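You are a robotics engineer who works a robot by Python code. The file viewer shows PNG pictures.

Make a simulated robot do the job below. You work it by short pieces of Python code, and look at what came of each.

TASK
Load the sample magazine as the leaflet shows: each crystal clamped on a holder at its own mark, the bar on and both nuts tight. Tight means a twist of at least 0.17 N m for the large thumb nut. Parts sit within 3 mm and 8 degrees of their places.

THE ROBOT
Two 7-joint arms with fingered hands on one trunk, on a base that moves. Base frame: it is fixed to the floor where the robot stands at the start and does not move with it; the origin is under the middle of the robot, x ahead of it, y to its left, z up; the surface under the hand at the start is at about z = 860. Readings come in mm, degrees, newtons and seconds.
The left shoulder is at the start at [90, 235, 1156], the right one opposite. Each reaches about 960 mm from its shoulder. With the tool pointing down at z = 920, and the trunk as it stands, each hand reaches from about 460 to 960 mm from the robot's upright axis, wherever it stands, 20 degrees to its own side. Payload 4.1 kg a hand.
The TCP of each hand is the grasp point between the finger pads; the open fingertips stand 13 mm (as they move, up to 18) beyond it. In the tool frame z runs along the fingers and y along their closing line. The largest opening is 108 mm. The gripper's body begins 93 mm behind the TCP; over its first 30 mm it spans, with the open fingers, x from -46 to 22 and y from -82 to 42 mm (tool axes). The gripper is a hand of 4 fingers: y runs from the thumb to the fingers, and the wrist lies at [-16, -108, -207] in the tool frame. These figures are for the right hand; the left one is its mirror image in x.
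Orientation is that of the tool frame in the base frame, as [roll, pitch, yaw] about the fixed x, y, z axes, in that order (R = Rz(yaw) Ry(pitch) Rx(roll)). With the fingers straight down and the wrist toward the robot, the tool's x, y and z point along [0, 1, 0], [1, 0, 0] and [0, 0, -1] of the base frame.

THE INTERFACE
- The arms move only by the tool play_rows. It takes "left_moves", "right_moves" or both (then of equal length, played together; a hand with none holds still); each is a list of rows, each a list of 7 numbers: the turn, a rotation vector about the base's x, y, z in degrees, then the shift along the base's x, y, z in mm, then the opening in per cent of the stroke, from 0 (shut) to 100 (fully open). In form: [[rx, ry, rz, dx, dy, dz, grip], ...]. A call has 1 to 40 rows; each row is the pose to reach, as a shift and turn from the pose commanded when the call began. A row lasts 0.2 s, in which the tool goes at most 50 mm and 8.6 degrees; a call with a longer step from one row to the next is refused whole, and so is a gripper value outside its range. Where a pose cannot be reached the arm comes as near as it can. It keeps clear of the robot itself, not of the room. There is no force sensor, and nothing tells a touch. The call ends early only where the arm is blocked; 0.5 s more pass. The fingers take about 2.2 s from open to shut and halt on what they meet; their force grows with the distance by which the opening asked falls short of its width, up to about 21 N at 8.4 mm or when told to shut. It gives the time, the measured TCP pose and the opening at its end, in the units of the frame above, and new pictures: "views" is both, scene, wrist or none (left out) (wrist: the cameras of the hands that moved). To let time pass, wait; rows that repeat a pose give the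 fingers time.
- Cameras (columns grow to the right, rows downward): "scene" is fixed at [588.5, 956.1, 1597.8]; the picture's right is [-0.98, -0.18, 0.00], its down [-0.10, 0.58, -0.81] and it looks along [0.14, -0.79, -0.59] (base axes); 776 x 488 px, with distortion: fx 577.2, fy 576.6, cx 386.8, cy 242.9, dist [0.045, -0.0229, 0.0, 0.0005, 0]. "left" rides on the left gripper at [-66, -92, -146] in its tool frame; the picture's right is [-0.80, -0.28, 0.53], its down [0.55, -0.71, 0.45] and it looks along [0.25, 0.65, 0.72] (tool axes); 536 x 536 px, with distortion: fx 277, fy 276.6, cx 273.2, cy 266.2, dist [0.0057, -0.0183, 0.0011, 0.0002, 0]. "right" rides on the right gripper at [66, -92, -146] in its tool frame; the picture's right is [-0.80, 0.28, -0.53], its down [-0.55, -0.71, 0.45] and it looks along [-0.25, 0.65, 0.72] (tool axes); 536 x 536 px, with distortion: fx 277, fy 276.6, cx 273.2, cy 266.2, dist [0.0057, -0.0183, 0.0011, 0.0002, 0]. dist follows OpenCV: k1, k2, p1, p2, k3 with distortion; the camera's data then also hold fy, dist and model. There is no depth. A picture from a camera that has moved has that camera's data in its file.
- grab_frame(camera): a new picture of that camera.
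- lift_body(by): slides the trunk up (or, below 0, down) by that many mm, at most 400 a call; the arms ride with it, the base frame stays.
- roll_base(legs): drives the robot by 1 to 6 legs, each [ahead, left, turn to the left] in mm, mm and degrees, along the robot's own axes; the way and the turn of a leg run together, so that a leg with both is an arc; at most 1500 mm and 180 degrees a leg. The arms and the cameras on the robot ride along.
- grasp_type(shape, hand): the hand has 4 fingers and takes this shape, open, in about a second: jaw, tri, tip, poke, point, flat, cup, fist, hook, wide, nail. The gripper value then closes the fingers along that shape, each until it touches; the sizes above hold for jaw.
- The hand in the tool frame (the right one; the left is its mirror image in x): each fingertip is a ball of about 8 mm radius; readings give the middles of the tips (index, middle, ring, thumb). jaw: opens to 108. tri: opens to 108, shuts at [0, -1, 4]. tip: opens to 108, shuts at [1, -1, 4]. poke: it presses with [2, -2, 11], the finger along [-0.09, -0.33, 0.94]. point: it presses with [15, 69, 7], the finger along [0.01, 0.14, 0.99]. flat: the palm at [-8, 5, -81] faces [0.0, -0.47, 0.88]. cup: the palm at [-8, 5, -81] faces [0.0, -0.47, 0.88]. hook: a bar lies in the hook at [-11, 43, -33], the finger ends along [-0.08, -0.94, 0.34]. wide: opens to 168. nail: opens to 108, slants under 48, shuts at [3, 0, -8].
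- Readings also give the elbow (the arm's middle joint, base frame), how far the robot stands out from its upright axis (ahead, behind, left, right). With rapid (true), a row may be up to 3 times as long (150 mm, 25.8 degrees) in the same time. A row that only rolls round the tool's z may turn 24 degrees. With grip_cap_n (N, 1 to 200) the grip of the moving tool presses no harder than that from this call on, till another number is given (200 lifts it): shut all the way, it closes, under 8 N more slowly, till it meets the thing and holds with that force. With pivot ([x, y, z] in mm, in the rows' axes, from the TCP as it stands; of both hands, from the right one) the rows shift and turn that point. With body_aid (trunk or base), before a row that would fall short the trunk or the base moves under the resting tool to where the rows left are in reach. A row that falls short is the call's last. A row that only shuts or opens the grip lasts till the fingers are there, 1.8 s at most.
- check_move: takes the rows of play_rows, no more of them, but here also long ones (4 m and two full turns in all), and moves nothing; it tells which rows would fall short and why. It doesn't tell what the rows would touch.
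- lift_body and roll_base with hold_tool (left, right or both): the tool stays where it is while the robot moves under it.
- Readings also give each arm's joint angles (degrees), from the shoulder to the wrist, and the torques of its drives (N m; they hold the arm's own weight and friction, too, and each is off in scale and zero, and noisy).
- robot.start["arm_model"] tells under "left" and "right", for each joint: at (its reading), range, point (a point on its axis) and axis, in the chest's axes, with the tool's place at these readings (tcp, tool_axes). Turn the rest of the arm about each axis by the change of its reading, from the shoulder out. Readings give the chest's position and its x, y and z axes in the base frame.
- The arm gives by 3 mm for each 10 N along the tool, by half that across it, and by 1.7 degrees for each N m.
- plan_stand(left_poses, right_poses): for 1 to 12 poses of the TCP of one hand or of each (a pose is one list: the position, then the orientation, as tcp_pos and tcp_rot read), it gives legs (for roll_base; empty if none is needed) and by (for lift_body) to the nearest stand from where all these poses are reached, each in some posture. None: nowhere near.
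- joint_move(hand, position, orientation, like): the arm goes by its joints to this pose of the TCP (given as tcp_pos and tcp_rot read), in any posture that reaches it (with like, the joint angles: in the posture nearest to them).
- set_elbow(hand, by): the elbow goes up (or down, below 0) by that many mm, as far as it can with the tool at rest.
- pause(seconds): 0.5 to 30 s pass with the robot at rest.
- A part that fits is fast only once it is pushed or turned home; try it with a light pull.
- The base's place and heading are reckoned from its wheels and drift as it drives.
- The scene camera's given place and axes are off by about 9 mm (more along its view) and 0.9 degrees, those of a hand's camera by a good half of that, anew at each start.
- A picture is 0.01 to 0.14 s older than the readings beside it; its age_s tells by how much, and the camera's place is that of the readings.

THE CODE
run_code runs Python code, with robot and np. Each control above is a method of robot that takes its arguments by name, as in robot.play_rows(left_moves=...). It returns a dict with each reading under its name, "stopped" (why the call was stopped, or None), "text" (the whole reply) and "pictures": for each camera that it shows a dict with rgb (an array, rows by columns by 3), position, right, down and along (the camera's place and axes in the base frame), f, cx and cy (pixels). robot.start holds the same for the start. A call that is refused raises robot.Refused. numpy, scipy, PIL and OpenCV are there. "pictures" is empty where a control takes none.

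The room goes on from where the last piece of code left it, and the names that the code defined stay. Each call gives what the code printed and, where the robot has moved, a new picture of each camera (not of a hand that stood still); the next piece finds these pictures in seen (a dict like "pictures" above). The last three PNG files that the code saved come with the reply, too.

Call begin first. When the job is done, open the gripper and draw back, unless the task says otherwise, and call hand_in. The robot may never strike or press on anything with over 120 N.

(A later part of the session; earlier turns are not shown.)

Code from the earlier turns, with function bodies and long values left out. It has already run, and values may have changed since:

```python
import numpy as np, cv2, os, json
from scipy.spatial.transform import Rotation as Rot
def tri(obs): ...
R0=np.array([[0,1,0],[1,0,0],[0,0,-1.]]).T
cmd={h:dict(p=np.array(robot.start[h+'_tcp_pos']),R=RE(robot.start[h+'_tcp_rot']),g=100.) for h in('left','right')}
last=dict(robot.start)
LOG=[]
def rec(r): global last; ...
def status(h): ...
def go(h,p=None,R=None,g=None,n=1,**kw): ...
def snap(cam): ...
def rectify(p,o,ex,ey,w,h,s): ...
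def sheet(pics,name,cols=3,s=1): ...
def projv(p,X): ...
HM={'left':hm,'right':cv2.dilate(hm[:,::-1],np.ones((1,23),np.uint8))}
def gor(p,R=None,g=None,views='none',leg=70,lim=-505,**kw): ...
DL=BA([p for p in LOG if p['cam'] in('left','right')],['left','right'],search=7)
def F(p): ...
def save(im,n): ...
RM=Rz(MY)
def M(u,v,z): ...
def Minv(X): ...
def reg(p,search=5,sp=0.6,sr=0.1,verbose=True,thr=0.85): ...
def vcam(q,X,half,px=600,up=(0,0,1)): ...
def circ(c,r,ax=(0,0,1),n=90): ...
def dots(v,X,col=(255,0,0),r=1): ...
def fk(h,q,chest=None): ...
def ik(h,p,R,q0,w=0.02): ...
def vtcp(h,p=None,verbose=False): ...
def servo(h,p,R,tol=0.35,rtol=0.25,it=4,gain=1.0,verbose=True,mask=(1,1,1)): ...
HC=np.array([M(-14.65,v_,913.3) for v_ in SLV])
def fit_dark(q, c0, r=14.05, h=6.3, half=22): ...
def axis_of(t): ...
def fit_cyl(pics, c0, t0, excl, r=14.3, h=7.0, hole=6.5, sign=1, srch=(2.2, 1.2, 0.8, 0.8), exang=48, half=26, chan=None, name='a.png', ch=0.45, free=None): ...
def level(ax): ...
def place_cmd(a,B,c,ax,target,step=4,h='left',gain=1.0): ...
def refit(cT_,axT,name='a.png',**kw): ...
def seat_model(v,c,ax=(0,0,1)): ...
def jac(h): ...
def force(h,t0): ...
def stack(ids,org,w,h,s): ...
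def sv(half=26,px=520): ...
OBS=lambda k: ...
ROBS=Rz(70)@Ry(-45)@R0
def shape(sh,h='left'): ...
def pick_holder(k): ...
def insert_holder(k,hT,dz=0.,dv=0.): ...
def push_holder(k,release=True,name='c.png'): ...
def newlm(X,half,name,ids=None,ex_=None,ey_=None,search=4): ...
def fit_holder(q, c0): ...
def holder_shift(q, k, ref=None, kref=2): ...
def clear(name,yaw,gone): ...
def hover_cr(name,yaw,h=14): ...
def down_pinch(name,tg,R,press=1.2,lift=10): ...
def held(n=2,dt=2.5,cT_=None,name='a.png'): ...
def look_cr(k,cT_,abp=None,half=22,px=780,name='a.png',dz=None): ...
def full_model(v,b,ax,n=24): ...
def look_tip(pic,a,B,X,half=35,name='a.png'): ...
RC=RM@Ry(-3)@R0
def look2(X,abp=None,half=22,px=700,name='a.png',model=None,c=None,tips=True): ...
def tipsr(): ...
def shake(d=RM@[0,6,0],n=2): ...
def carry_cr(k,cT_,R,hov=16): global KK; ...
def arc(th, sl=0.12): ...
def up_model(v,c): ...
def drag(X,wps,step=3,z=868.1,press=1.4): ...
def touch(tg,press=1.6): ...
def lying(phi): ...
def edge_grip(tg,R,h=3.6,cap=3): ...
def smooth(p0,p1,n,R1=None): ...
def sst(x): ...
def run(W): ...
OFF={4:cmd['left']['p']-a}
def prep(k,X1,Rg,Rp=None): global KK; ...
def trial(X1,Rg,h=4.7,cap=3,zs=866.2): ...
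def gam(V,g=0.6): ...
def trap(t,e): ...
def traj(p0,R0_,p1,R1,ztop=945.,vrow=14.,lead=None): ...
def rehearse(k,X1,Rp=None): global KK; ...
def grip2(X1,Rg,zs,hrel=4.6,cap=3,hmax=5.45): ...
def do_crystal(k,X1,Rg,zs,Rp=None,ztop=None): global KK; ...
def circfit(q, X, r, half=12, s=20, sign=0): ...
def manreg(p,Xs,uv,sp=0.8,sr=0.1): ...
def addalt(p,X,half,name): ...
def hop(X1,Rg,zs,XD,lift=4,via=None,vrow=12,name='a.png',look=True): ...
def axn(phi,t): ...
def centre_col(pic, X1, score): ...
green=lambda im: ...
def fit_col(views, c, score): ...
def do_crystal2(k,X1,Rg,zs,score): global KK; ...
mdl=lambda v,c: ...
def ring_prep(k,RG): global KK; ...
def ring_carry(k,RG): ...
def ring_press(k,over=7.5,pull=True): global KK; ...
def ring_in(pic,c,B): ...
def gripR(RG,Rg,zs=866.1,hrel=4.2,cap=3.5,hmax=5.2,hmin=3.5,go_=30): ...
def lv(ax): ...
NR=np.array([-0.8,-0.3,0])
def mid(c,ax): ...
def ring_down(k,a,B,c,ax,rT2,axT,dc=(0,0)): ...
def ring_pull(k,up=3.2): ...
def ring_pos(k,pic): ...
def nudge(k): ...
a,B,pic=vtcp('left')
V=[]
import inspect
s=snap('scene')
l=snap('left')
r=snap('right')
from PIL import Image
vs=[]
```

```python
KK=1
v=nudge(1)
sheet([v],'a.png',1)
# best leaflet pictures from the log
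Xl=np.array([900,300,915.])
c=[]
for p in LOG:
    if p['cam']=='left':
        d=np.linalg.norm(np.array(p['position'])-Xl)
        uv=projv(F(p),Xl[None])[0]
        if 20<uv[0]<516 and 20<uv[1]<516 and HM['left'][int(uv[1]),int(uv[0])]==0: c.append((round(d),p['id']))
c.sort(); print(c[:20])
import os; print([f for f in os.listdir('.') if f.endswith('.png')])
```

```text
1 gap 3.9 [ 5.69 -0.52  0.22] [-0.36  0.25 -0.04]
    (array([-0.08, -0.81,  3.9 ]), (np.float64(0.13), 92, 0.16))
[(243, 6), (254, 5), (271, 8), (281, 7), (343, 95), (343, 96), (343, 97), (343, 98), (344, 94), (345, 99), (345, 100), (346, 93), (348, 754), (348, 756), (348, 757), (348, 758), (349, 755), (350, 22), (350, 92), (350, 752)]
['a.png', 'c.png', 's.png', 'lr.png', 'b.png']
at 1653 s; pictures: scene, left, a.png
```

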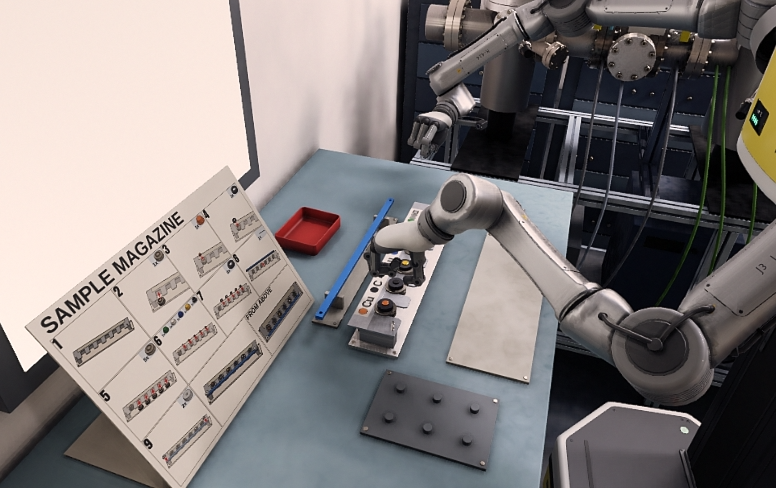

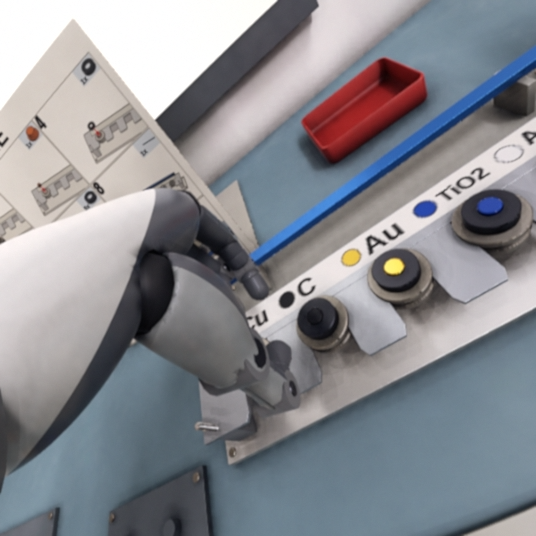

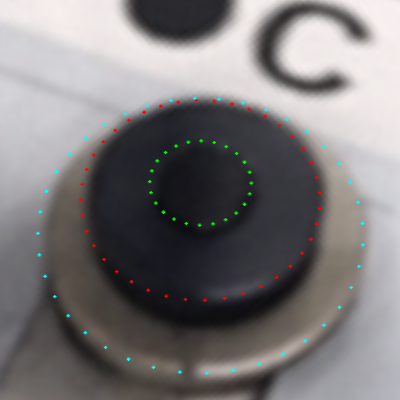

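```python
n=np.array([-0.85,0.14,0.5]);n/=np.linalg.norm(n)
ex=np.cross([0,0,1],n);ex/=np.linalg.norm(ex)   # right as seen from the front
ey=np.cross(ex,n)
if ey[2]>0: ey=-ey
print(ex,ey)
ims=[]
for i in (5,6,7,8):
    q=F(LOG[i]); 
    im=rectify(q,np.array([968,325,1023.])-230*ex-10*ey,ex,ey,420,190,2.4)
    ims.append(im)
Image.fromarray(np.vstack([np.hstack(ims[:2]),np.hstack(ims[2:])])).save('a.png')
```

```text
[-0.16 -0.99  0.  ] [-0.5   0.08 -0.86]
at 1653 s; pictures: none, as the robot has not moved
```

View a.png

```text
The path a.png is not an absolute path, it should start with `/`. Maybe you meant /a.png?
```

```python
import os
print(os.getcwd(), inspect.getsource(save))
save(np.vstack([np.hstack(ims[:2]),np.hstack(ims[2:])]),'b.png')
```

```text
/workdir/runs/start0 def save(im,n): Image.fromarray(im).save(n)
at 1653 s; pictures: none, as the robot has not moved
```

View /workdir/runs/start0/b.png

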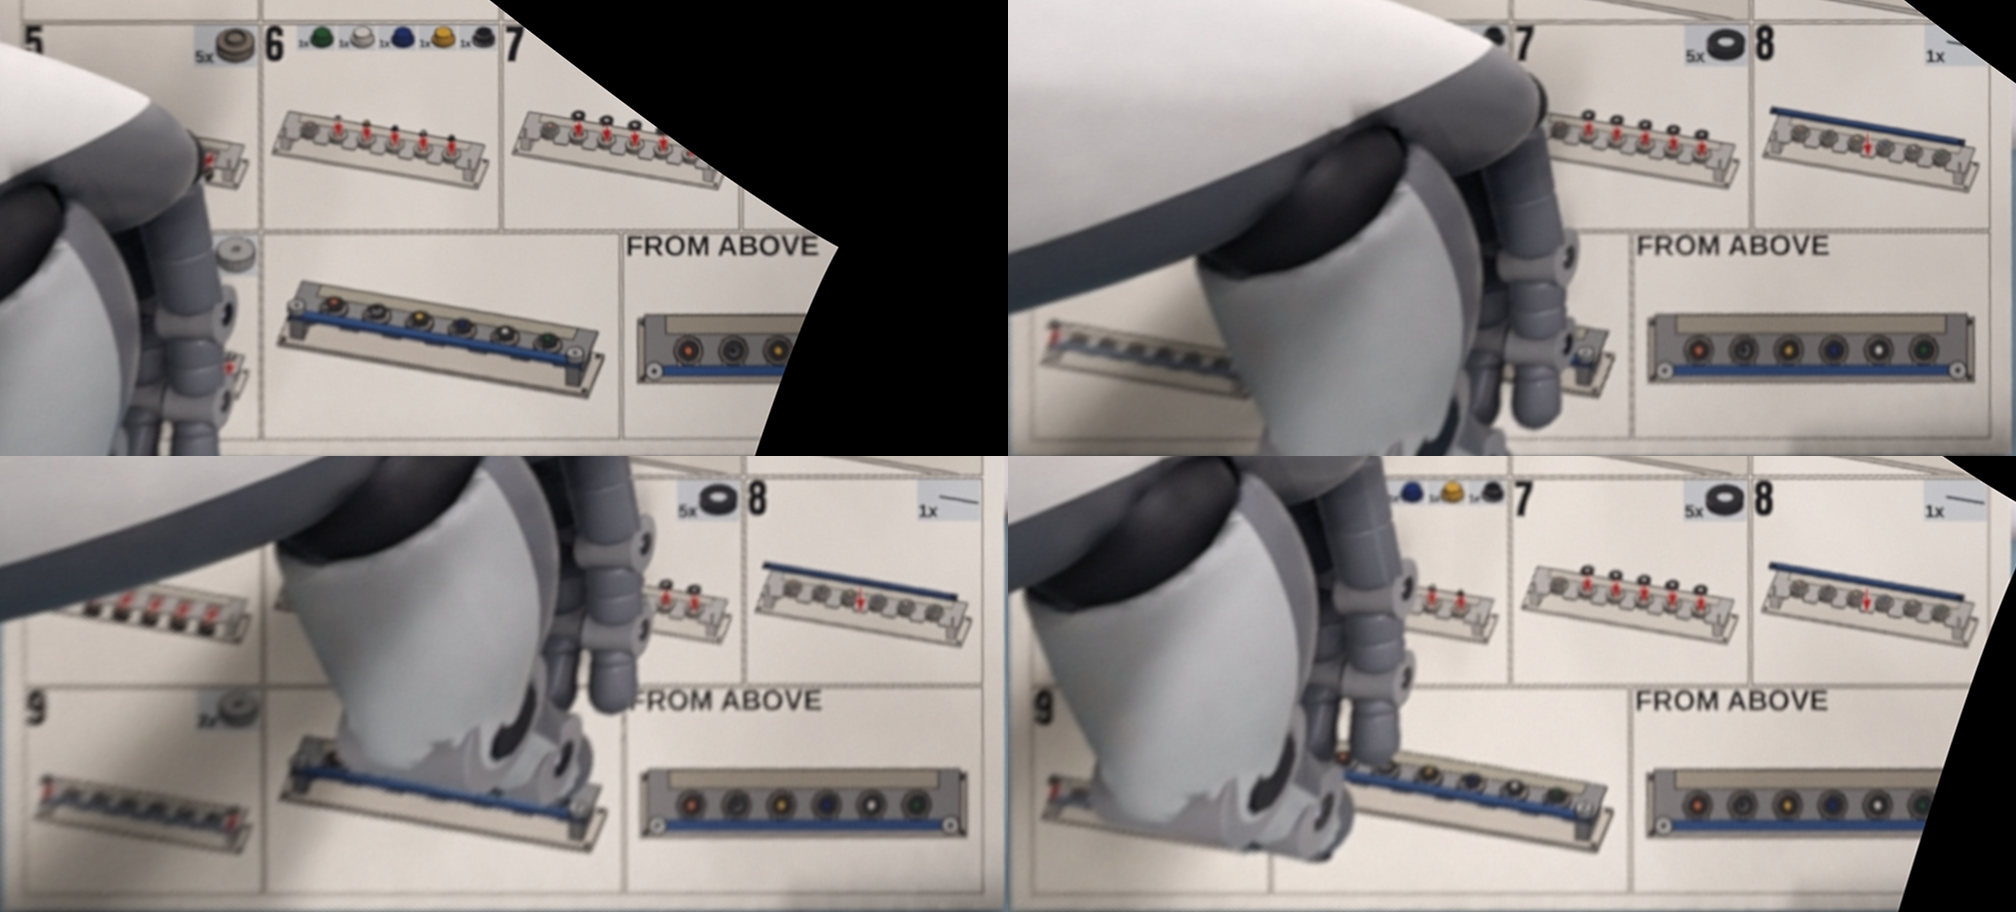

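```python
RB=RM@R0
run(traj(cmd['left']['p'],RC,HC[5]+RM@[0,22,40],RB,953,25))
vs=[]
for sh in ('nail','tip','tri','jaw'):
    shape(sh)
    go('left',g=12,n=2,quiet=True,grip_cap_n=5); rec(robot.pause(seconds=0.6))
    a,B,pic=vtcp('left'); pr=snap('right'); reg(pr,verbose=False)
    print(sh,last['left_opening'],last['left_fingertips'])
    im=rectify(F(pr),a+RM@[-80,0,70],RM[:,0],np.array([0,0,-1.]),160,100,5).copy()
    for z in range(-30,71,10):
        cv2.line(im,(0,int((70-z)*5)),(800,int((70-z)*5)),(255,255,0) if z else (255,0,0),1)
    for u in range(-80,81,10):
        cv2.line(im,(int((u+80)*5),0),(int((u+80)*5),500),(255,255,0) if u else (255,0,0),1)
    vs.append(im)
save(np.vstack([np.hstack(vs[:2]),np.hstack(vs[2:])]),'a.png')
```

```text
nail 12.2 [[-2.0, 15.3, -7.6], [8.5, -4.1, -51.2], [26.8, -8.0, -59.9], [-1.0, -15.9, -7.6]]
tip 12.5 [[-1.1, 14.0, 3.7], [8.9, -4.0, -51.3], [27.3, -6.8, -58.3], [0.0, -15.1, 2.9]]
tri 13.7 [[-9.6, 14.1, 4.2], [9.9, 13.9, 4.0], [27.3, -7.2, -60.0], [1.0, -15.1, 3.3]]
jaw 12.8 [[-9.0, 14.1, 3.9], [10.0, 13.6, 4.7], [27.1, 14.0, 0.3], [0.1, -15.5, 2.9]]
at 1673 s; pictures: scene, left, a.png
```

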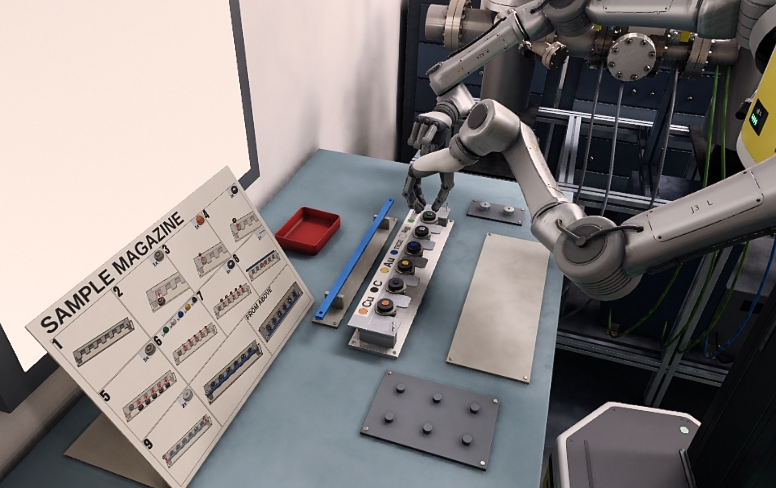

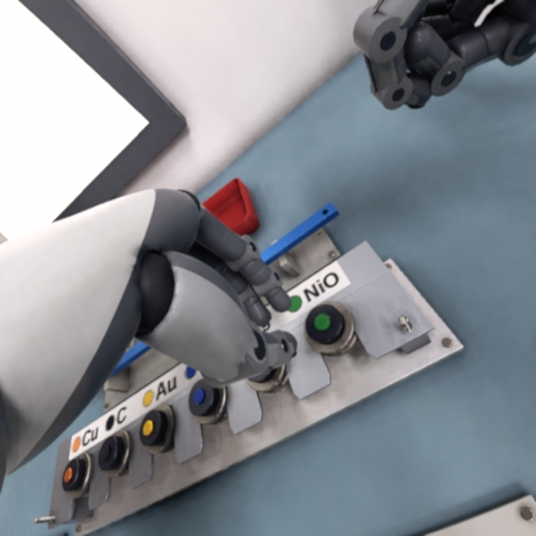

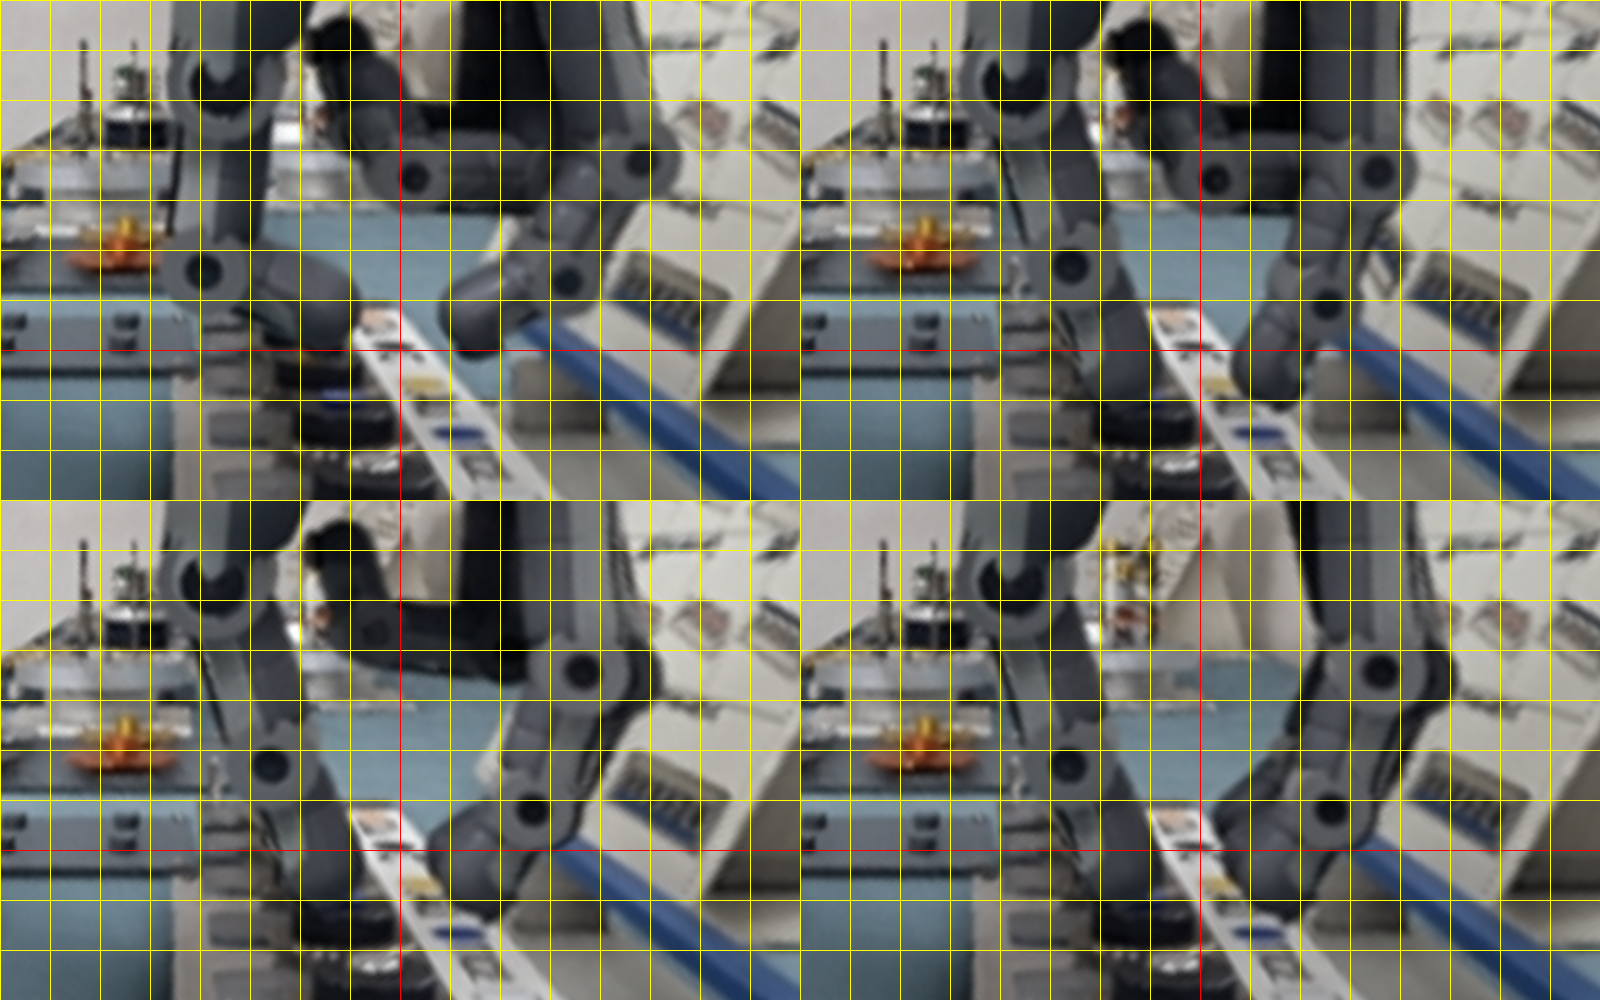

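```python
SR=M(-42.5,-201.5,924.5); SL=M(-42.5,201.5,924.5)
H2=np.array([763.5,-174.2,904.2]); H1=np.array([812.2,221.7,904.2])
def studm(v,c):
    dots(v,circ(c,2.5,np.array([0,0,1.]),16),(255,0,0)); dots(v,circ(np.r_[c[:2],904.4],2.5,np.array([0,0,1.]),16),(0,255,0)); return v
def holem(v,c,r=3):
    dots(v,circ(c,r,np.array([0,0,1.]),16),(255,0,0)); return v
vs=[studm(vcam(F(p),SR-[0,0,10],18,500),SR) for p in (pic,pr)]+[holem(vcam(F(p),H2,18,500),H2) for p in (pic,pr)]
sheet(vs,'a.png',2)
snap('scene');
```

```text
at 1673 s; pictures: a.png
```

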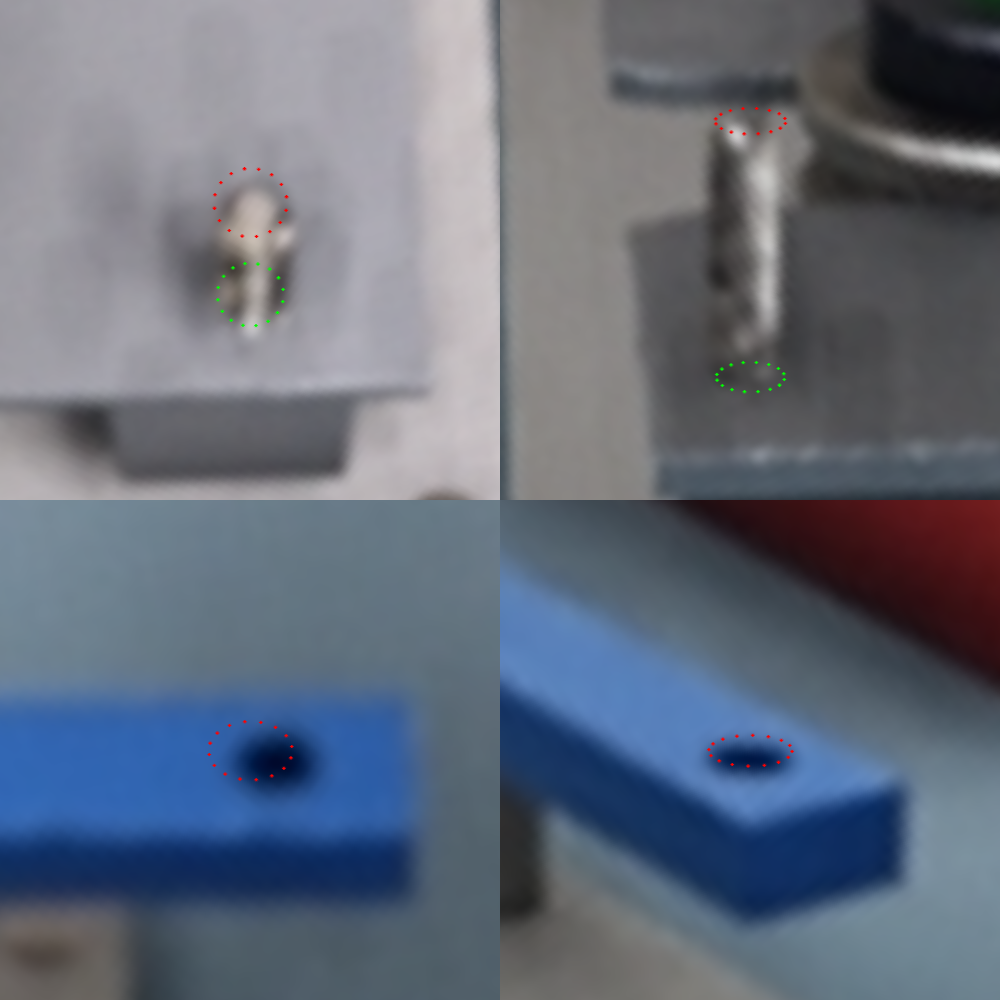

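```python
qr=np.array(last['right_joint angles']); print(last['right_elbow'],last['chest position'],last['trunk travel left (down, up)'])
print('now',fk('right',qr)[2][3])
for p in ([763,-175,905],[631,-157,910],[700,-230,1080],[544,-245,880]):
    for q0 in ([45,20,-55,90,10,-78,58],[55,35,-45,90,-150,80,-125]):
        q,e=ik('right',np.array(p,float),RB,np.array(q0,float)); print(p,np.round(q),round(e,1),'elbow',np.round(fk('right',q)[2][3]))
for p in ([812,222,905],[686,242,910],[631,-157,910],[544,-245,880],[488,-237,880]):
    q,e=ik('left',np.array(p,float),RB,np.array([45,20,-55,90,10,-78,58.])); print('L',p,np.round(q),round(e,1),'elbow',np.round(fk('left',q)[2][3]))
q1,e=ik('right',np.array([680,-250,1090.]),ROBS,qr); q2,e2=ik('right',np.array([680,-250,1050.]),RB,np.array([50,15,-55,90,10,-78,58.]))
print(q1,e,q2,e2)
for s in np.linspace(0,1,11):
    a_,B_,pts=fk('right',q1+(q2-q1)*s); print(round(s,1),np.round(a_),np.round(B_[:,2],2),'elbow',np.round(pts[3]),'wrist',np.round(pts[5]))
```

```text
[407.6, -440.9, 1290.5] [7.3, -2.1, 1326.1] [-835.0, 105.0]
now [ 412.62 -444.64 1286.99]
[763, -175, 905] [ 43.  27. -47.  78.  18. -70.  58.] 0.0 elbow [ 365. -355. 1092.]
[763, -175, 905] [  51.   33.  -44.   68. -149.   64. -133.] 0.0 elbow [ 395. -385. 1151.]
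[631, -157, 910] [ 30.  30. -47. 106.   9. -85.  65.] 0.0 elbow [ 291. -395. 1044.]
[631, -157, 910] [  42.   41.  -47.   99. -154.   79. -118.] 0.0 elbow [ 344. -442. 1129.]
[700, -230, 1080] [ 44.  39. -34. 108.  29. -95.  56.] 0.0 elbow [ 358. -429. 1135.]
[700, -230, 1080] [  54.   50.  -37.   94. -136.   84. -132.] 0.0 elbow [ 372. -476. 1224.]
[544, -245, 880] [ 15.  42. -44. 119.   6. -79.  65.] 0.0 elbow [ 190. -476. 1043.]
[544, -245, 880] [  29.   55.  -46.  113. -155.   73. -114.] 0.0 elbow [ 257. -526. 1139.]
L [812, 222, 905] [ 48.  31. -47.  67.  36. -54.  34.] 0.0 elbow [ 386.  368. 1129.]
L [686, 242, 910] [ 33.  43. -45.  99.  28. -64.  46.] 0.0 elbow [ 296.  460. 1101.]
L [631, -157, 910] [ 48.  -1. -61.  77.   8. -80.  67.] 0.0 elbow [ 362.  167. 1072.]
L [544, -245, 880] [ 44. -11. -69.  71.   1. -83.  75.] 0.0 elbow [ 321.  101. 1058.]
L [488, -237, 880] [ 39. -10. -72.  81.  -3. -89.  77.] 0.0 elbow [ 297.  116. 1033.]
[  87.36   62.88 -121.43   68.57 -137.52  -61.92 -126.62] 0.006980465552005677 [ 38.27  40.14 -33.13 110.49  26.95 -92.37  55.05] 0.005601509627456072
0.0 [ 680. -250. 1090.] [ 0.24  0.66 -0.71] elbow [ 380. -488. 1392.] wrist [ 619. -465. 1160.]
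0.1 [ 675. -163. 1165.] [ 0.07  0.94 -0.34] elbow [ 388. -483. 1366.] wrist [ 616. -389. 1142.]
0.2 [ 679. -127. 1252.] [-0.03  0.98  0.17] elbow [ 394. -477. 1338.] wrist [ 608. -320. 1139.]
0.3 [ 696. -141. 1325.] [-0.    0.75  0.67] elbow [ 396. -472. 1310.] wrist [ 599. -264. 1151.]
0.4 [ 723. -190. 1362.] [0.12 0.27 0.95] elbow [ 396. -467. 1282.] wrist [ 591. -223. 1171.]
0.5 [ 750. -252. 1353.] [ 0.29 -0.27  0.92] elbow [ 392. -463. 1253.] wrist [ 585. -198. 1196.]
0.6 [ 768. -304. 1302.] [ 0.42 -0.71  0.56] elbow [ 386. -459. 1224.] wrist [ 582. -189. 1220.]
0.7 [ 770. -329. 1228.] [ 0.45 -0.89  0.03] elbow [ 376. -456. 1196.] wrist [ 580. -193. 1239.]
0.8 [ 754. -324. 1150.] [ 0.36 -0.78 -0.51] elbow [ 363. -452. 1168.] wrist [ 579. -207. 1252.]
0.9 [ 722. -294. 1087.] [ 0.19 -0.44 -0.88] elbow [ 348. -449. 1141.] wrist [ 576. -227. 1258.]
1.0 [ 680. -250. 1050.] [ 0.  0. -1.] elbow [ 329. -446. 1115.] wrist [ 571. -251. 1257.]
at 1673 s; pictures: none, as the robot has not moved
```

```python
shape('tip'); 
PL=[]
poses=[(M(-14,60,965),RB),(M(-10,200,965),RB),(M(-60,260,950),RB),(M(20,270,950),RB),(M(70,235,945),RB),(M(60,290,960),RB)]
go('left',g=22,n=2,quiet=True)
for p,R in poses:
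    run(traj(cmd['left']['p'],cmd['left']['R'],p,R,965,28)); a,B,pic=vtcp('left',verbose=True); PL.append(pic)
vs=[studm(vcam(F(p),SL-[0,0,10],18,330),SL) for p in PL]+[holem(vcam(F(p),H1,18,330),H1) for p in PL]
sheet(vs,'a.png',6)
```

```text
reg 1101 8 rms 0.07 [ 0.15 -0.11 -0.09  0.05 -0.02 -0.03]
reg 1102 19 rms 0.13 [ 0.92 -0.63  0.15  0.04 -0.09 -0.1 ]
reg 1103 34 rms 0.18 [-1.53  0.72 -0.49  0.08 -0.08  0.02]
reg 1104 25 rms 0.16 [-0.06  0.55 -0.15  0.04 -0.12 -0.05]
reg 1105 13 rms 0.13 [ 0.6  -0.26  0.87  0.02  0.07  0.08]
reg 1106 22 rms 0.18 [-0.7   0.11  0.16  0.14 -0.07 -0.02]
at 1689 s; pictures: scene, left, a.png
```

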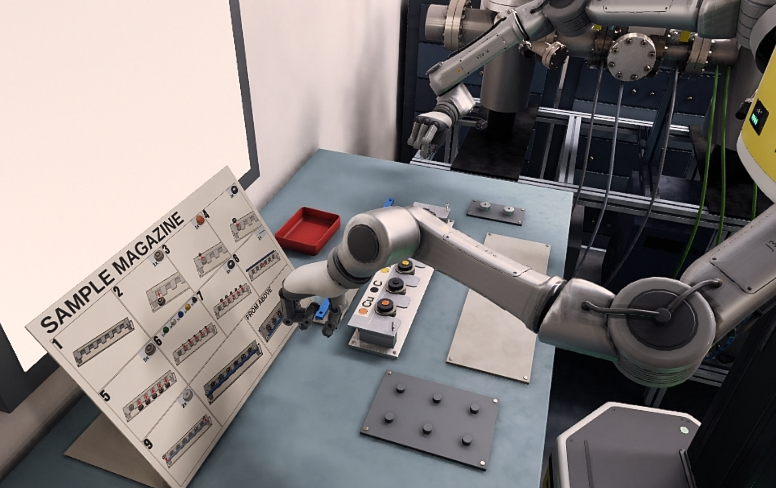

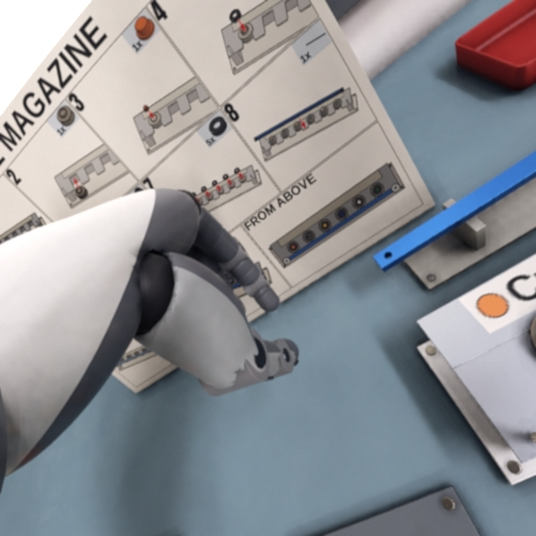

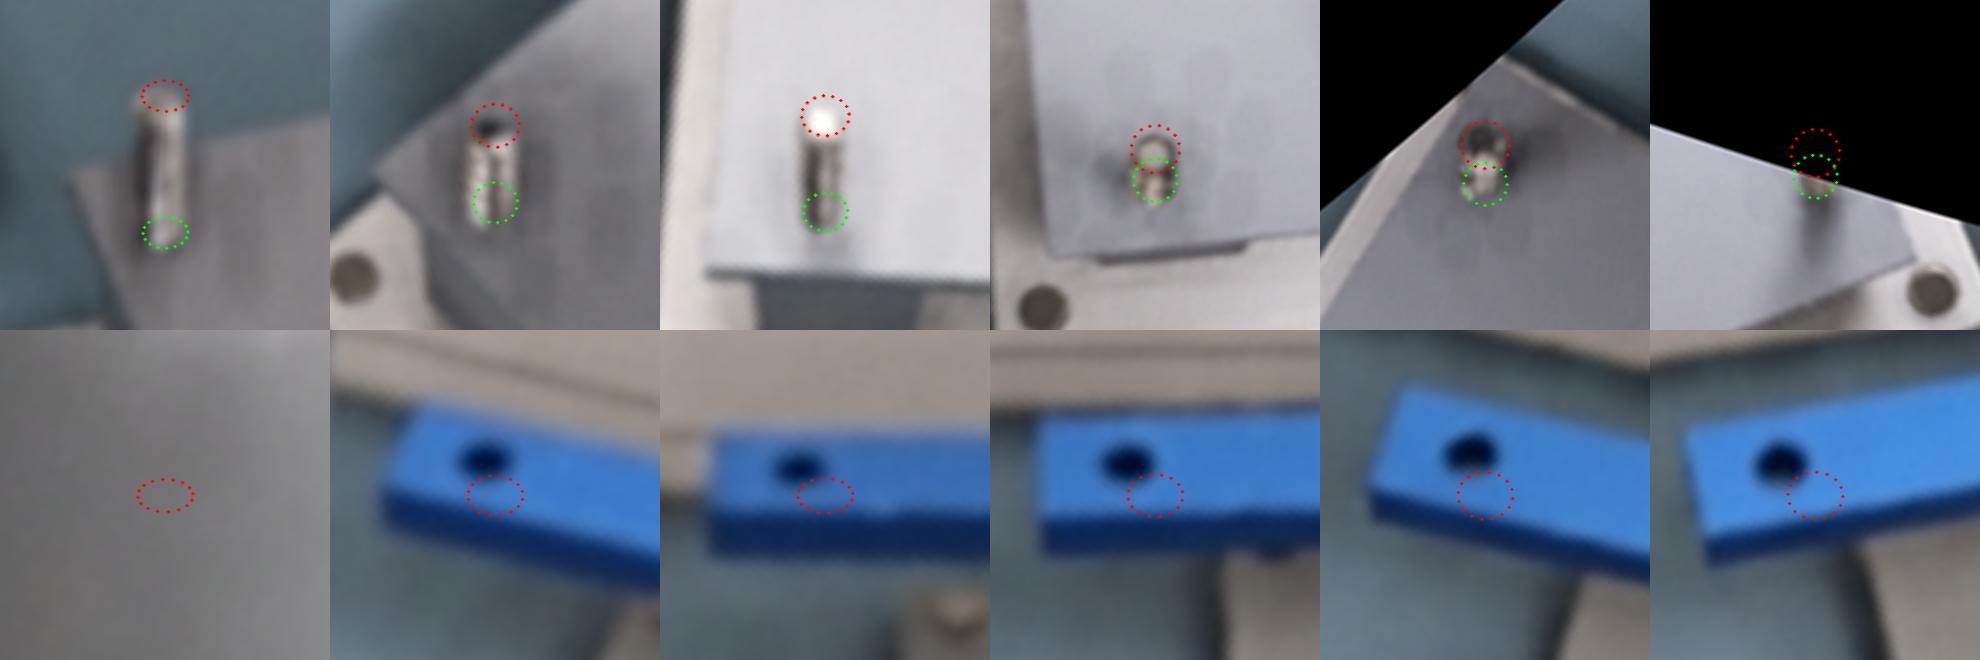

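```python
from scipy import ndimage as ndi
def hole_obs(pic,X,half=10,px=300):
    v=vcam(F(pic),X,half,px); b=cv2.GaussianBlur(v['rgb'][...,2].astype(np.float32),(0,0),3)
    c=px//2; w=int(px*0.3); sub=b[c-w:c+w,c-w:c+w]; j=np.unravel_index(sub.argmin(),sub.shape); j=(j[0]+c-w,j[1]+c-w)
    yy,xx=np.mgrid[:px,:px]; s=px/2/half; d=np.hypot(yy-j[0],xx-j[1])/s
    hi=np.percentile(b[(d>3.4)&(d<4.4)],60); th=(hi+b[j])/2
    lab,n=ndi.label(b<th); m=lab==lab[j]
    cy,cx=ndi.center_of_mass(m); wd=(xx[m].max()-xx[m].min()+1)/s
    return (v,cx,cy),wd
ob=[];
H1=H1+[3,3,0]
for p in PL[1:]:
    o,wd=hole_obs(p,H1); ob.append(o); print(round(wd,2),end=' ')
H1,e=tri(ob); print(H1,Minv(H1),np.array(e)/15)
# right hole from the log
cand=[]
for p in LOG[900:]:
    if p['cam'] in('left','right') and p['id'] in DL:
        q=F(p); uv=projv(q,H2[None])[0]
        if 15<uv[0]<520 and 15<uv[1]<520 and HM[p['cam']][int(uv[1]),int(uv[0])]==0: cand.append(p)
print(len(cand)); keep=[]
for p in cand:
    if all(np.linalg.norm(np.array(p['position'])-k['position'])>20 for k in keep): keep.append(p)
ob=[]
for p in keep:
    o,wd=hole_obs(p,H2+[0,-1,0]); print(p['id'],p['cam'],np.round(p['position']),round(wd,2)); 
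    if 4.8<wd<7.2: ob.append(o)
X,e=tri(ob); print(X,Minv(X),np.round(np.array(e)/15,2))
snap('scene')
def barm(v,hc,sg,w=13,t=7,e=9.5,d=None):
    # outline of the bar end; hc hole centre on the top; sg +1 left end
    d=RM[:,1] if d is None else d; u=np.cross(d,[0,0,1.]); u/=np.linalg.norm(u); n=np.cross(u,d); P=[]
    for z in (0,-t):
        for s in np.linspace(-w/2,w/2,8): P.append(hc+sg*e*d+s*u+z*n)
        for s in np.arange(-25,e,2.):
            for q in (-w/2,w/2): P.append(hc+sg*s*d+q*u+z*n)
    dots(v,P,(255,255,0)); dots(v,circ(hc,3,n,16),(255,0,0)); return v
BD=(H1-X)/np.linalg.norm(H1-X); print('len',np.linalg.norm(H1-X),BD,np.degrees(np.arctan2(-BD[0],BD[1])))
H2n=X
sheet([barm(vcam(F(p),H1,18,500),H1,1,d=BD) for p in PL[2:]]+[barm(vcam(F(p),X,18,500),X,-1,d=BD) for p in (LOG[1099],LOG[1100])],'a.png',3)
```

```text
4.93 4.53 5.13 5.33 5.2 [817.27 223.85 904.02] [ 90.04 201.74 904.02] [[-0.07 -0.01]
 [ 0.03  0.01]
 [-0.01 -0.04]
 [ 0.07  0.04]
 [-0.03  0.  ]]
116
900 left [ 341.  -82. 1013.] 20.0
914 left [ 566. -105. 1069.] 4.87
916 left [ 568.  -81. 1074.] 4.73
939 left [ 574.  -45. 1070.] 4.93
940 right [ 602. -251. 1012.] 5.67
941 left [ 345.   -9. 1031.] 20.0
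943 left [ 343.  -30. 1028.] 20.0
947 left [ 343.  -28. 1008.] 20.0
971 left [ 575.  -25. 1083.] 5.07
986 left [ 583.   18. 1069.] 5.2
1004 left [ 583.   38. 1081.] 5.07
1073 left [ 557. -166. 1057.] 4.93
1076 left [ 559. -145. 1082.] 4.73
1101 left [ 592.   44. 1111.] 4.87
[ 762.1  -175.95  904.09] [  90.   -201.85  904.09] [[ 0.2  -0.07]
 [-0.02  0.07]
 [ 0.05  0.08]
 [-0.11  0.07]
 [ 0.03  0.11]
 [ 0.15 -0.02]
 [-0.17 -0.28]
 [-0.04  0.02]]
len 403.58614080624636 [ 0.14  0.99 -0.  ] -7.856435237720673
at 1689 s; pictures: a.png
```

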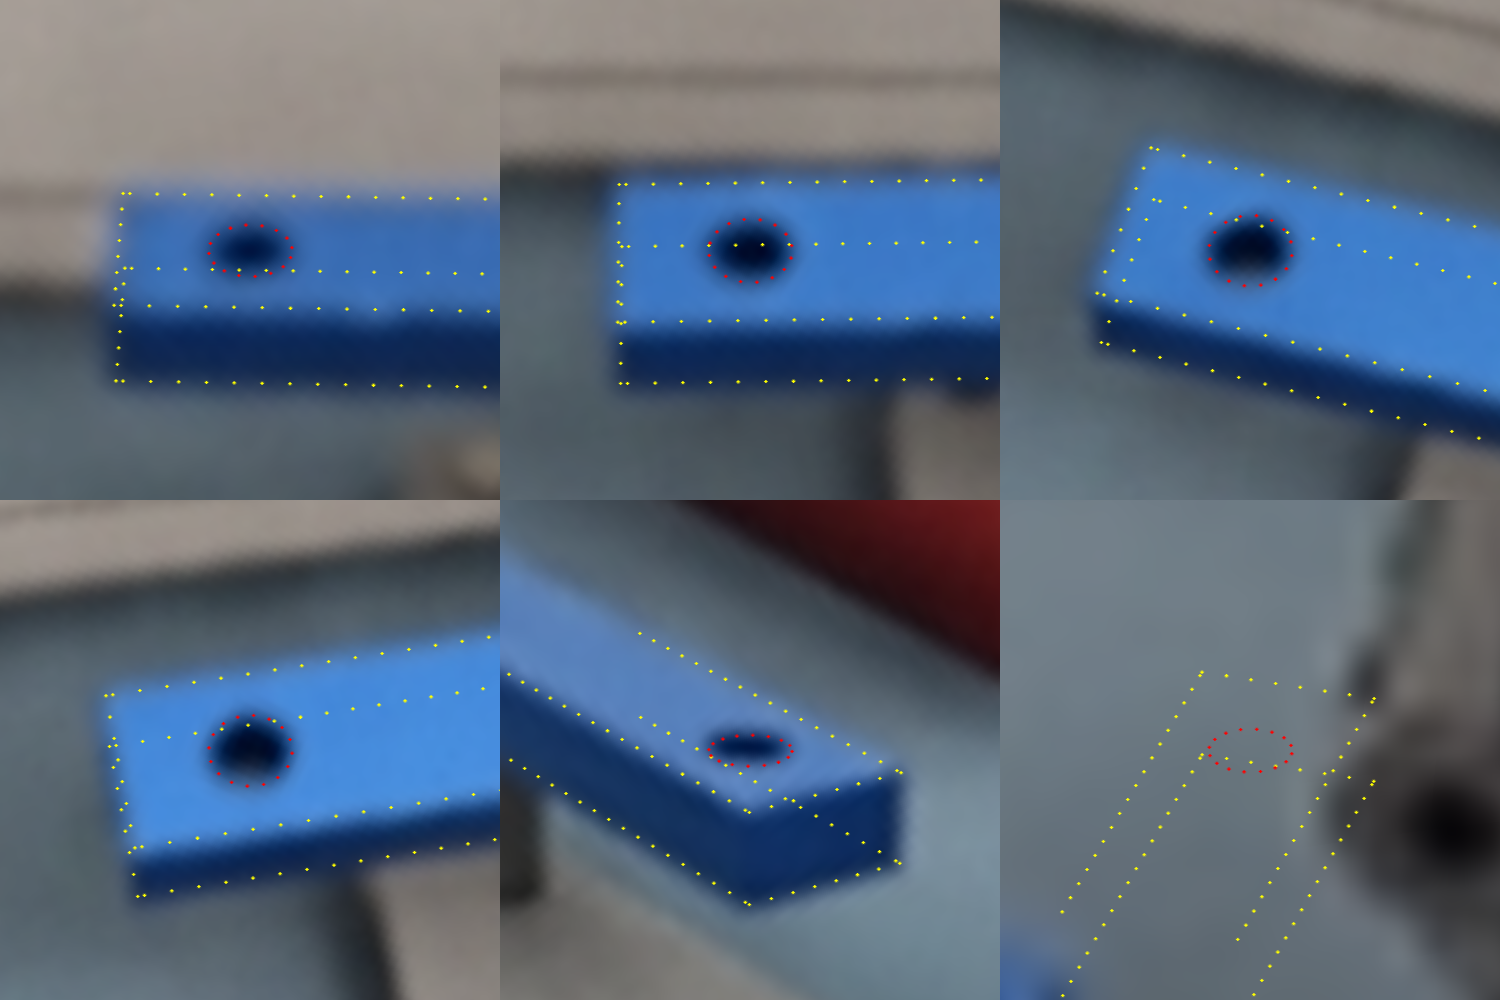

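```python
H2=H2n; SL=M(-42.95,201.8,924.0); SR=M(-42.95,-201.8,924.0)
q2,e2=ik('right',np.array([720,-215,1000.]),RB,np.array([55,35,-45,85,-140,75,-130.]))
print(q2,e2)
for s in np.linspace(0,1,11):
    a_,B_,pts=fk('right',qr+(q2-qr)*s); print(round(s,1),np.round(a_),np.round(B_[:,2],2),'elbow',np.round(pts[3]),'wrist',np.round(pts[5]))
```

```text
[  51.68   45.87  -42.76   86.34 -141.01   74.22 -130.14] 0.0012850543706114746
0.0 [ 701. -237.  978.] [ 0.24  0.67 -0.7 ] elbow [ 412. -443. 1291.] wrist [ 640. -452. 1047.]
0.1 [ 730. -211.  962.] [ 0.32  0.61 -0.73] elbow [ 411. -443. 1280.] wrist [ 638. -412. 1038.]
0.2 [ 754. -190.  950.] [ 0.37  0.53 -0.76] elbow [ 409. -442. 1270.] wrist [ 637. -374. 1037.]
0.3 [ 772. -175.  942.] [ 0.39  0.45 -0.8 ] elbow [ 406. -442. 1260.] wrist [ 636. -337. 1042.]
0.4 [ 783. -165.  939.] [ 0.4   0.37 -0.84] elbow [ 403. -443. 1251.] wrist [ 634. -305. 1053.]
0.5 [ 789. -161.  939.] [ 0.37  0.29 -0.88] elbow [ 400. -443. 1242.] wrist [ 632. -276. 1069.]
0.6 [ 788. -162.  944.] [ 0.33  0.22 -0.92] elbow [ 396. -445. 1232.] wrist [ 630. -252. 1091.]
0.7 [ 781. -168.  953.] [ 0.27  0.15 -0.95] elbow [ 392. -446. 1224.] wrist [ 627. -234. 1117.]
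0.8 [ 767. -179.  966.] [ 0.19  0.09 -0.98] elbow [ 387. -448. 1215.] wrist [ 623. -222. 1145.]
0.9 [ 747. -195.  981.] [ 0.1   0.04 -0.99] elbow [ 381. -451. 1206.] wrist [ 617. -216. 1175.]
1.0 [ 720. -215. 1000.] [ 0.  0. -1.] elbow [ 375. -453. 1198.] wrist [ 611. -216. 1207.]
at 1689 s; pictures: none, as the robot has not moved
```

```python
gor(cmd['right']['p']+[0,0,45],ROBS,step=20)
qr=np.array(last['right_joint angles'])
P2=np.array([720,-215,1030.])
q2,e2=ik('right',P2,RB,np.array([55,35,-45,85,-140,75,-130.])); print(q2)
eul=Rot.from_matrix(RB).as_euler('xyz',degrees=True)
try:
    r=rec(robot.joint_move(hand='right',position=P2.tolist(),orientation=eul.tolist(),like=[float(x) for x in q2])); print(r['stopped'])
    cmd['right'].update(p=P2.copy(),R=RB.copy())
except robot.Refused as e: print('refused',e)
status('right'); print(last['right_elbow'],last['stands out'],last['chest position']); status('left')
```

```text
right t 1690.1 p [ 704.4 -236.1 1020.1] err [1.65 0.65 0.1 ] rerr [ 0.32 -0.01 -0.1 ] open 0.1 q [78.2, 54.2, -117.9, 55.8, -136.9, -65.5, -128.0]
  elbow [405.3, -454.5, 1330.5] [846.0, 289.0, 522.0, 540.0]
[  53.58   46.92  -41.73   87.61 -139.08   76.91 -130.59]
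None
right t 1693.2 p [ 719.3 -214.8 1029.1] err [-0.7  0.2 -0.9] rerr [ 0.01  0.1  -0.15] open 0.1 q [54.9, 48.4, -44.2, 88.5, -137.7, 76.2, -128.7]
[379.6, -460.0, 1224.3] [846.0, 289.0, 522.0, 544.0] [6.9, 0.5, 1329.2]
left t 1693.2 p [797.5 315.2 958.9] err [-2.06 -0.19 -1.1 ] rerr [-0.1   0.01  0.15] open 25.2 q [45.4, 41.2, -40.0, 76.1, 42.5, -58.7, 27.0]
at 1693 s; pictures: scene, right
```

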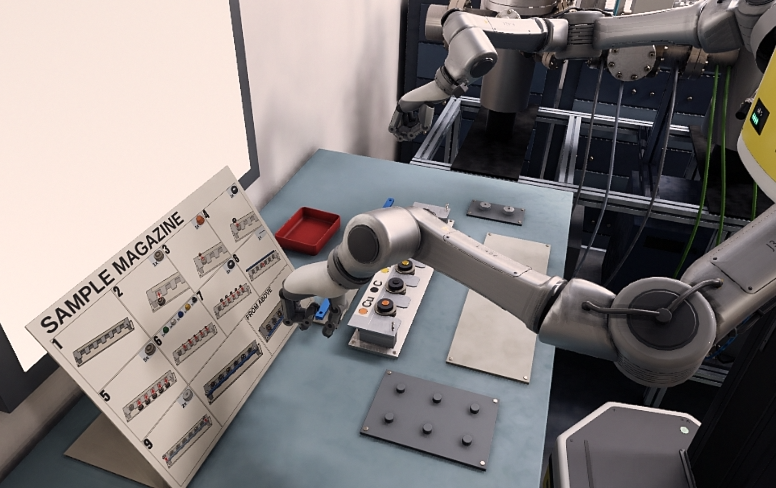

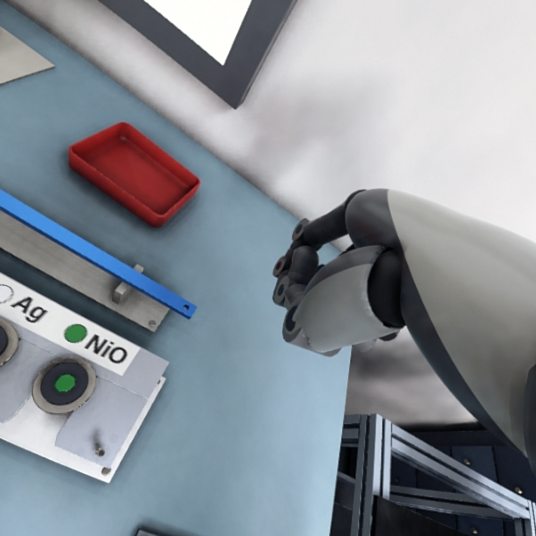

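```python
shape('tip','right'); go('right',g=22,n=2,quiet=True,grip_cap_n=5)
PR=[]
poses=[M(60,-230,975),M(90,-202,945),M(20,-240,950),M(-43,-202,950),M(-70,-240,950),M(-20,-150,965)]
for p in poses:
    gor(p,RB,step=20,leg=100); a,B,pic=vtcp('right',verbose=True); PR.append(pic)
    print('   vis-read',RM.T@(a-pic['tp']),Rot.from_matrix(B@pic['tR'].T).as_rotvec(degrees=True))
print(last['right_fingertips'],last['right_opening'])
vs=[studm(vcam(F(p),SR-[0,0,10],18,330),SR) for p in PR]+[barm(vcam(F(p),H2,18,330),H2,-1,14,7,10) for p in PR]
sheet(vs,'a.png',6)
```

```text
right t 1698.7 p [ 729.  -200.1  975.1] err [ 0.46 -0.36  0.1 ] rerr [-0.09  0.11 -0.15] open 22.3 q [53.2, 44.3, -47.2, 83.6, -141.7, 71.3, -127.6]
  elbow [381.7, -439.4, 1199.6] [846.0, 289.0, 522.0, 524.0]
reg 1108 6 rms 0.17 [-0.19 -0.43 -0.32  0.06 -0.01 -0.03]
   vis-read [ 0.22 -0.1   0.14] [-0.02  0.05  0.21]
right t 1699.8 p [ 762.5 -176.1  944.8] err [ 0.41 -0.   -0.2 ] rerr [-0.27  0.24 -0.15] open 22.3 q [54.8, 37.6, -47.6, 72.7, -144.1, 67.2, -130.4]
  elbow [400.6, -403.0, 1184.5] [846.0, 289.0, 523.0, 484.0]
reg 1109 4 rms 0.16 [ 0.22 -1.32  0.11  0.09 -0.   -0.03]
   vis-read [ 0.22 -0.63 -0.53] [ 0.06 -0.07  0.17]
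right t 1701.1 p [ 687.  -205.1  949.2] err [-0.55 -0.92 -0.8 ] rerr [-0.01 -0.1   0.05] open 22.3 q [48.9, 47.0, -48.3, 91.5, -144.1, 72.0, -122.7]
  elbow [359.3, -459.6, 1183.9] [846.0, 289.0, 522.0, 544.0]
reg 1110 7 rms 0.12 [-0.39 -0.71  0.06 -0.05  0.    0.05]
   vis-read [1.12 0.5  0.44] [-0.14  0.13 -0.1 ]
right t 1702.3 p [ 631.  -156.7  948.8] err [ 0.67  1.23 -1.2 ] rerr [-0.03 -0.2   0.05] open 22.3 q [47.4, 45.1, -49.8, 103.0, -148.7, 81.0, -114.2]
  elbow [358.2, -453.3, 1166.5] [846.0, 289.0, 523.0, 533.0]
reg 1111 6 rms 0.1 [-0.06 -0.48 -0.92  0.01  0.02  0.05]
   vis-read [ 0.12 -1.22  0.9 ] [-0.17  0.07 -0.11]
right t 1703.5 p [ 597.5 -190.9  950.1] err [-0.9   0.99  0.1 ] rerr [-0.01 -0.1   0.05] open 22.3 q [43.2, 50.8, -48.2, 109.9, -147.9, 80.9, -113.4]
  elbow [328.5, -488.6, 1173.8] [846.0, 289.0, 522.0, 568.0]
reg 1112 7 rms 0.14 [ 0.09 -0.54 -0.14  0.12 -0.04  0.03]
   vis-read [ 0.96 -0.91  0.61] [-0.1   0.05 -0.02]
right t 1705.4 p [ 660.4 -108.8  965.6] err [0.18 0.76 0.6 ] rerr [-0.28  0.14 -0.05] open 22.3 q [52.0, 37.8, -49.6, 96.2, -149.5, 83.7, -115.6]
  elbow [388.5, -408.4, 1170.1] [846.0, 289.0, 523.0, 485.0]
reg 1113 7 rms 0.06 [ 0.03  0.68  0.18  0.09 -0.07  0.  ]
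   vis-read [ 0.14 -0.39 -0.31] [ 0.05  0.02 -0.03]
[[-0.4, 18.7, 3.9], [-8.7, -4.8, -51.3], [-27.2, -7.7, -58.6], [-1.3, -20.9, 3.5]] 22.3
at 1705 s; pictures: scene, right, a.png
```

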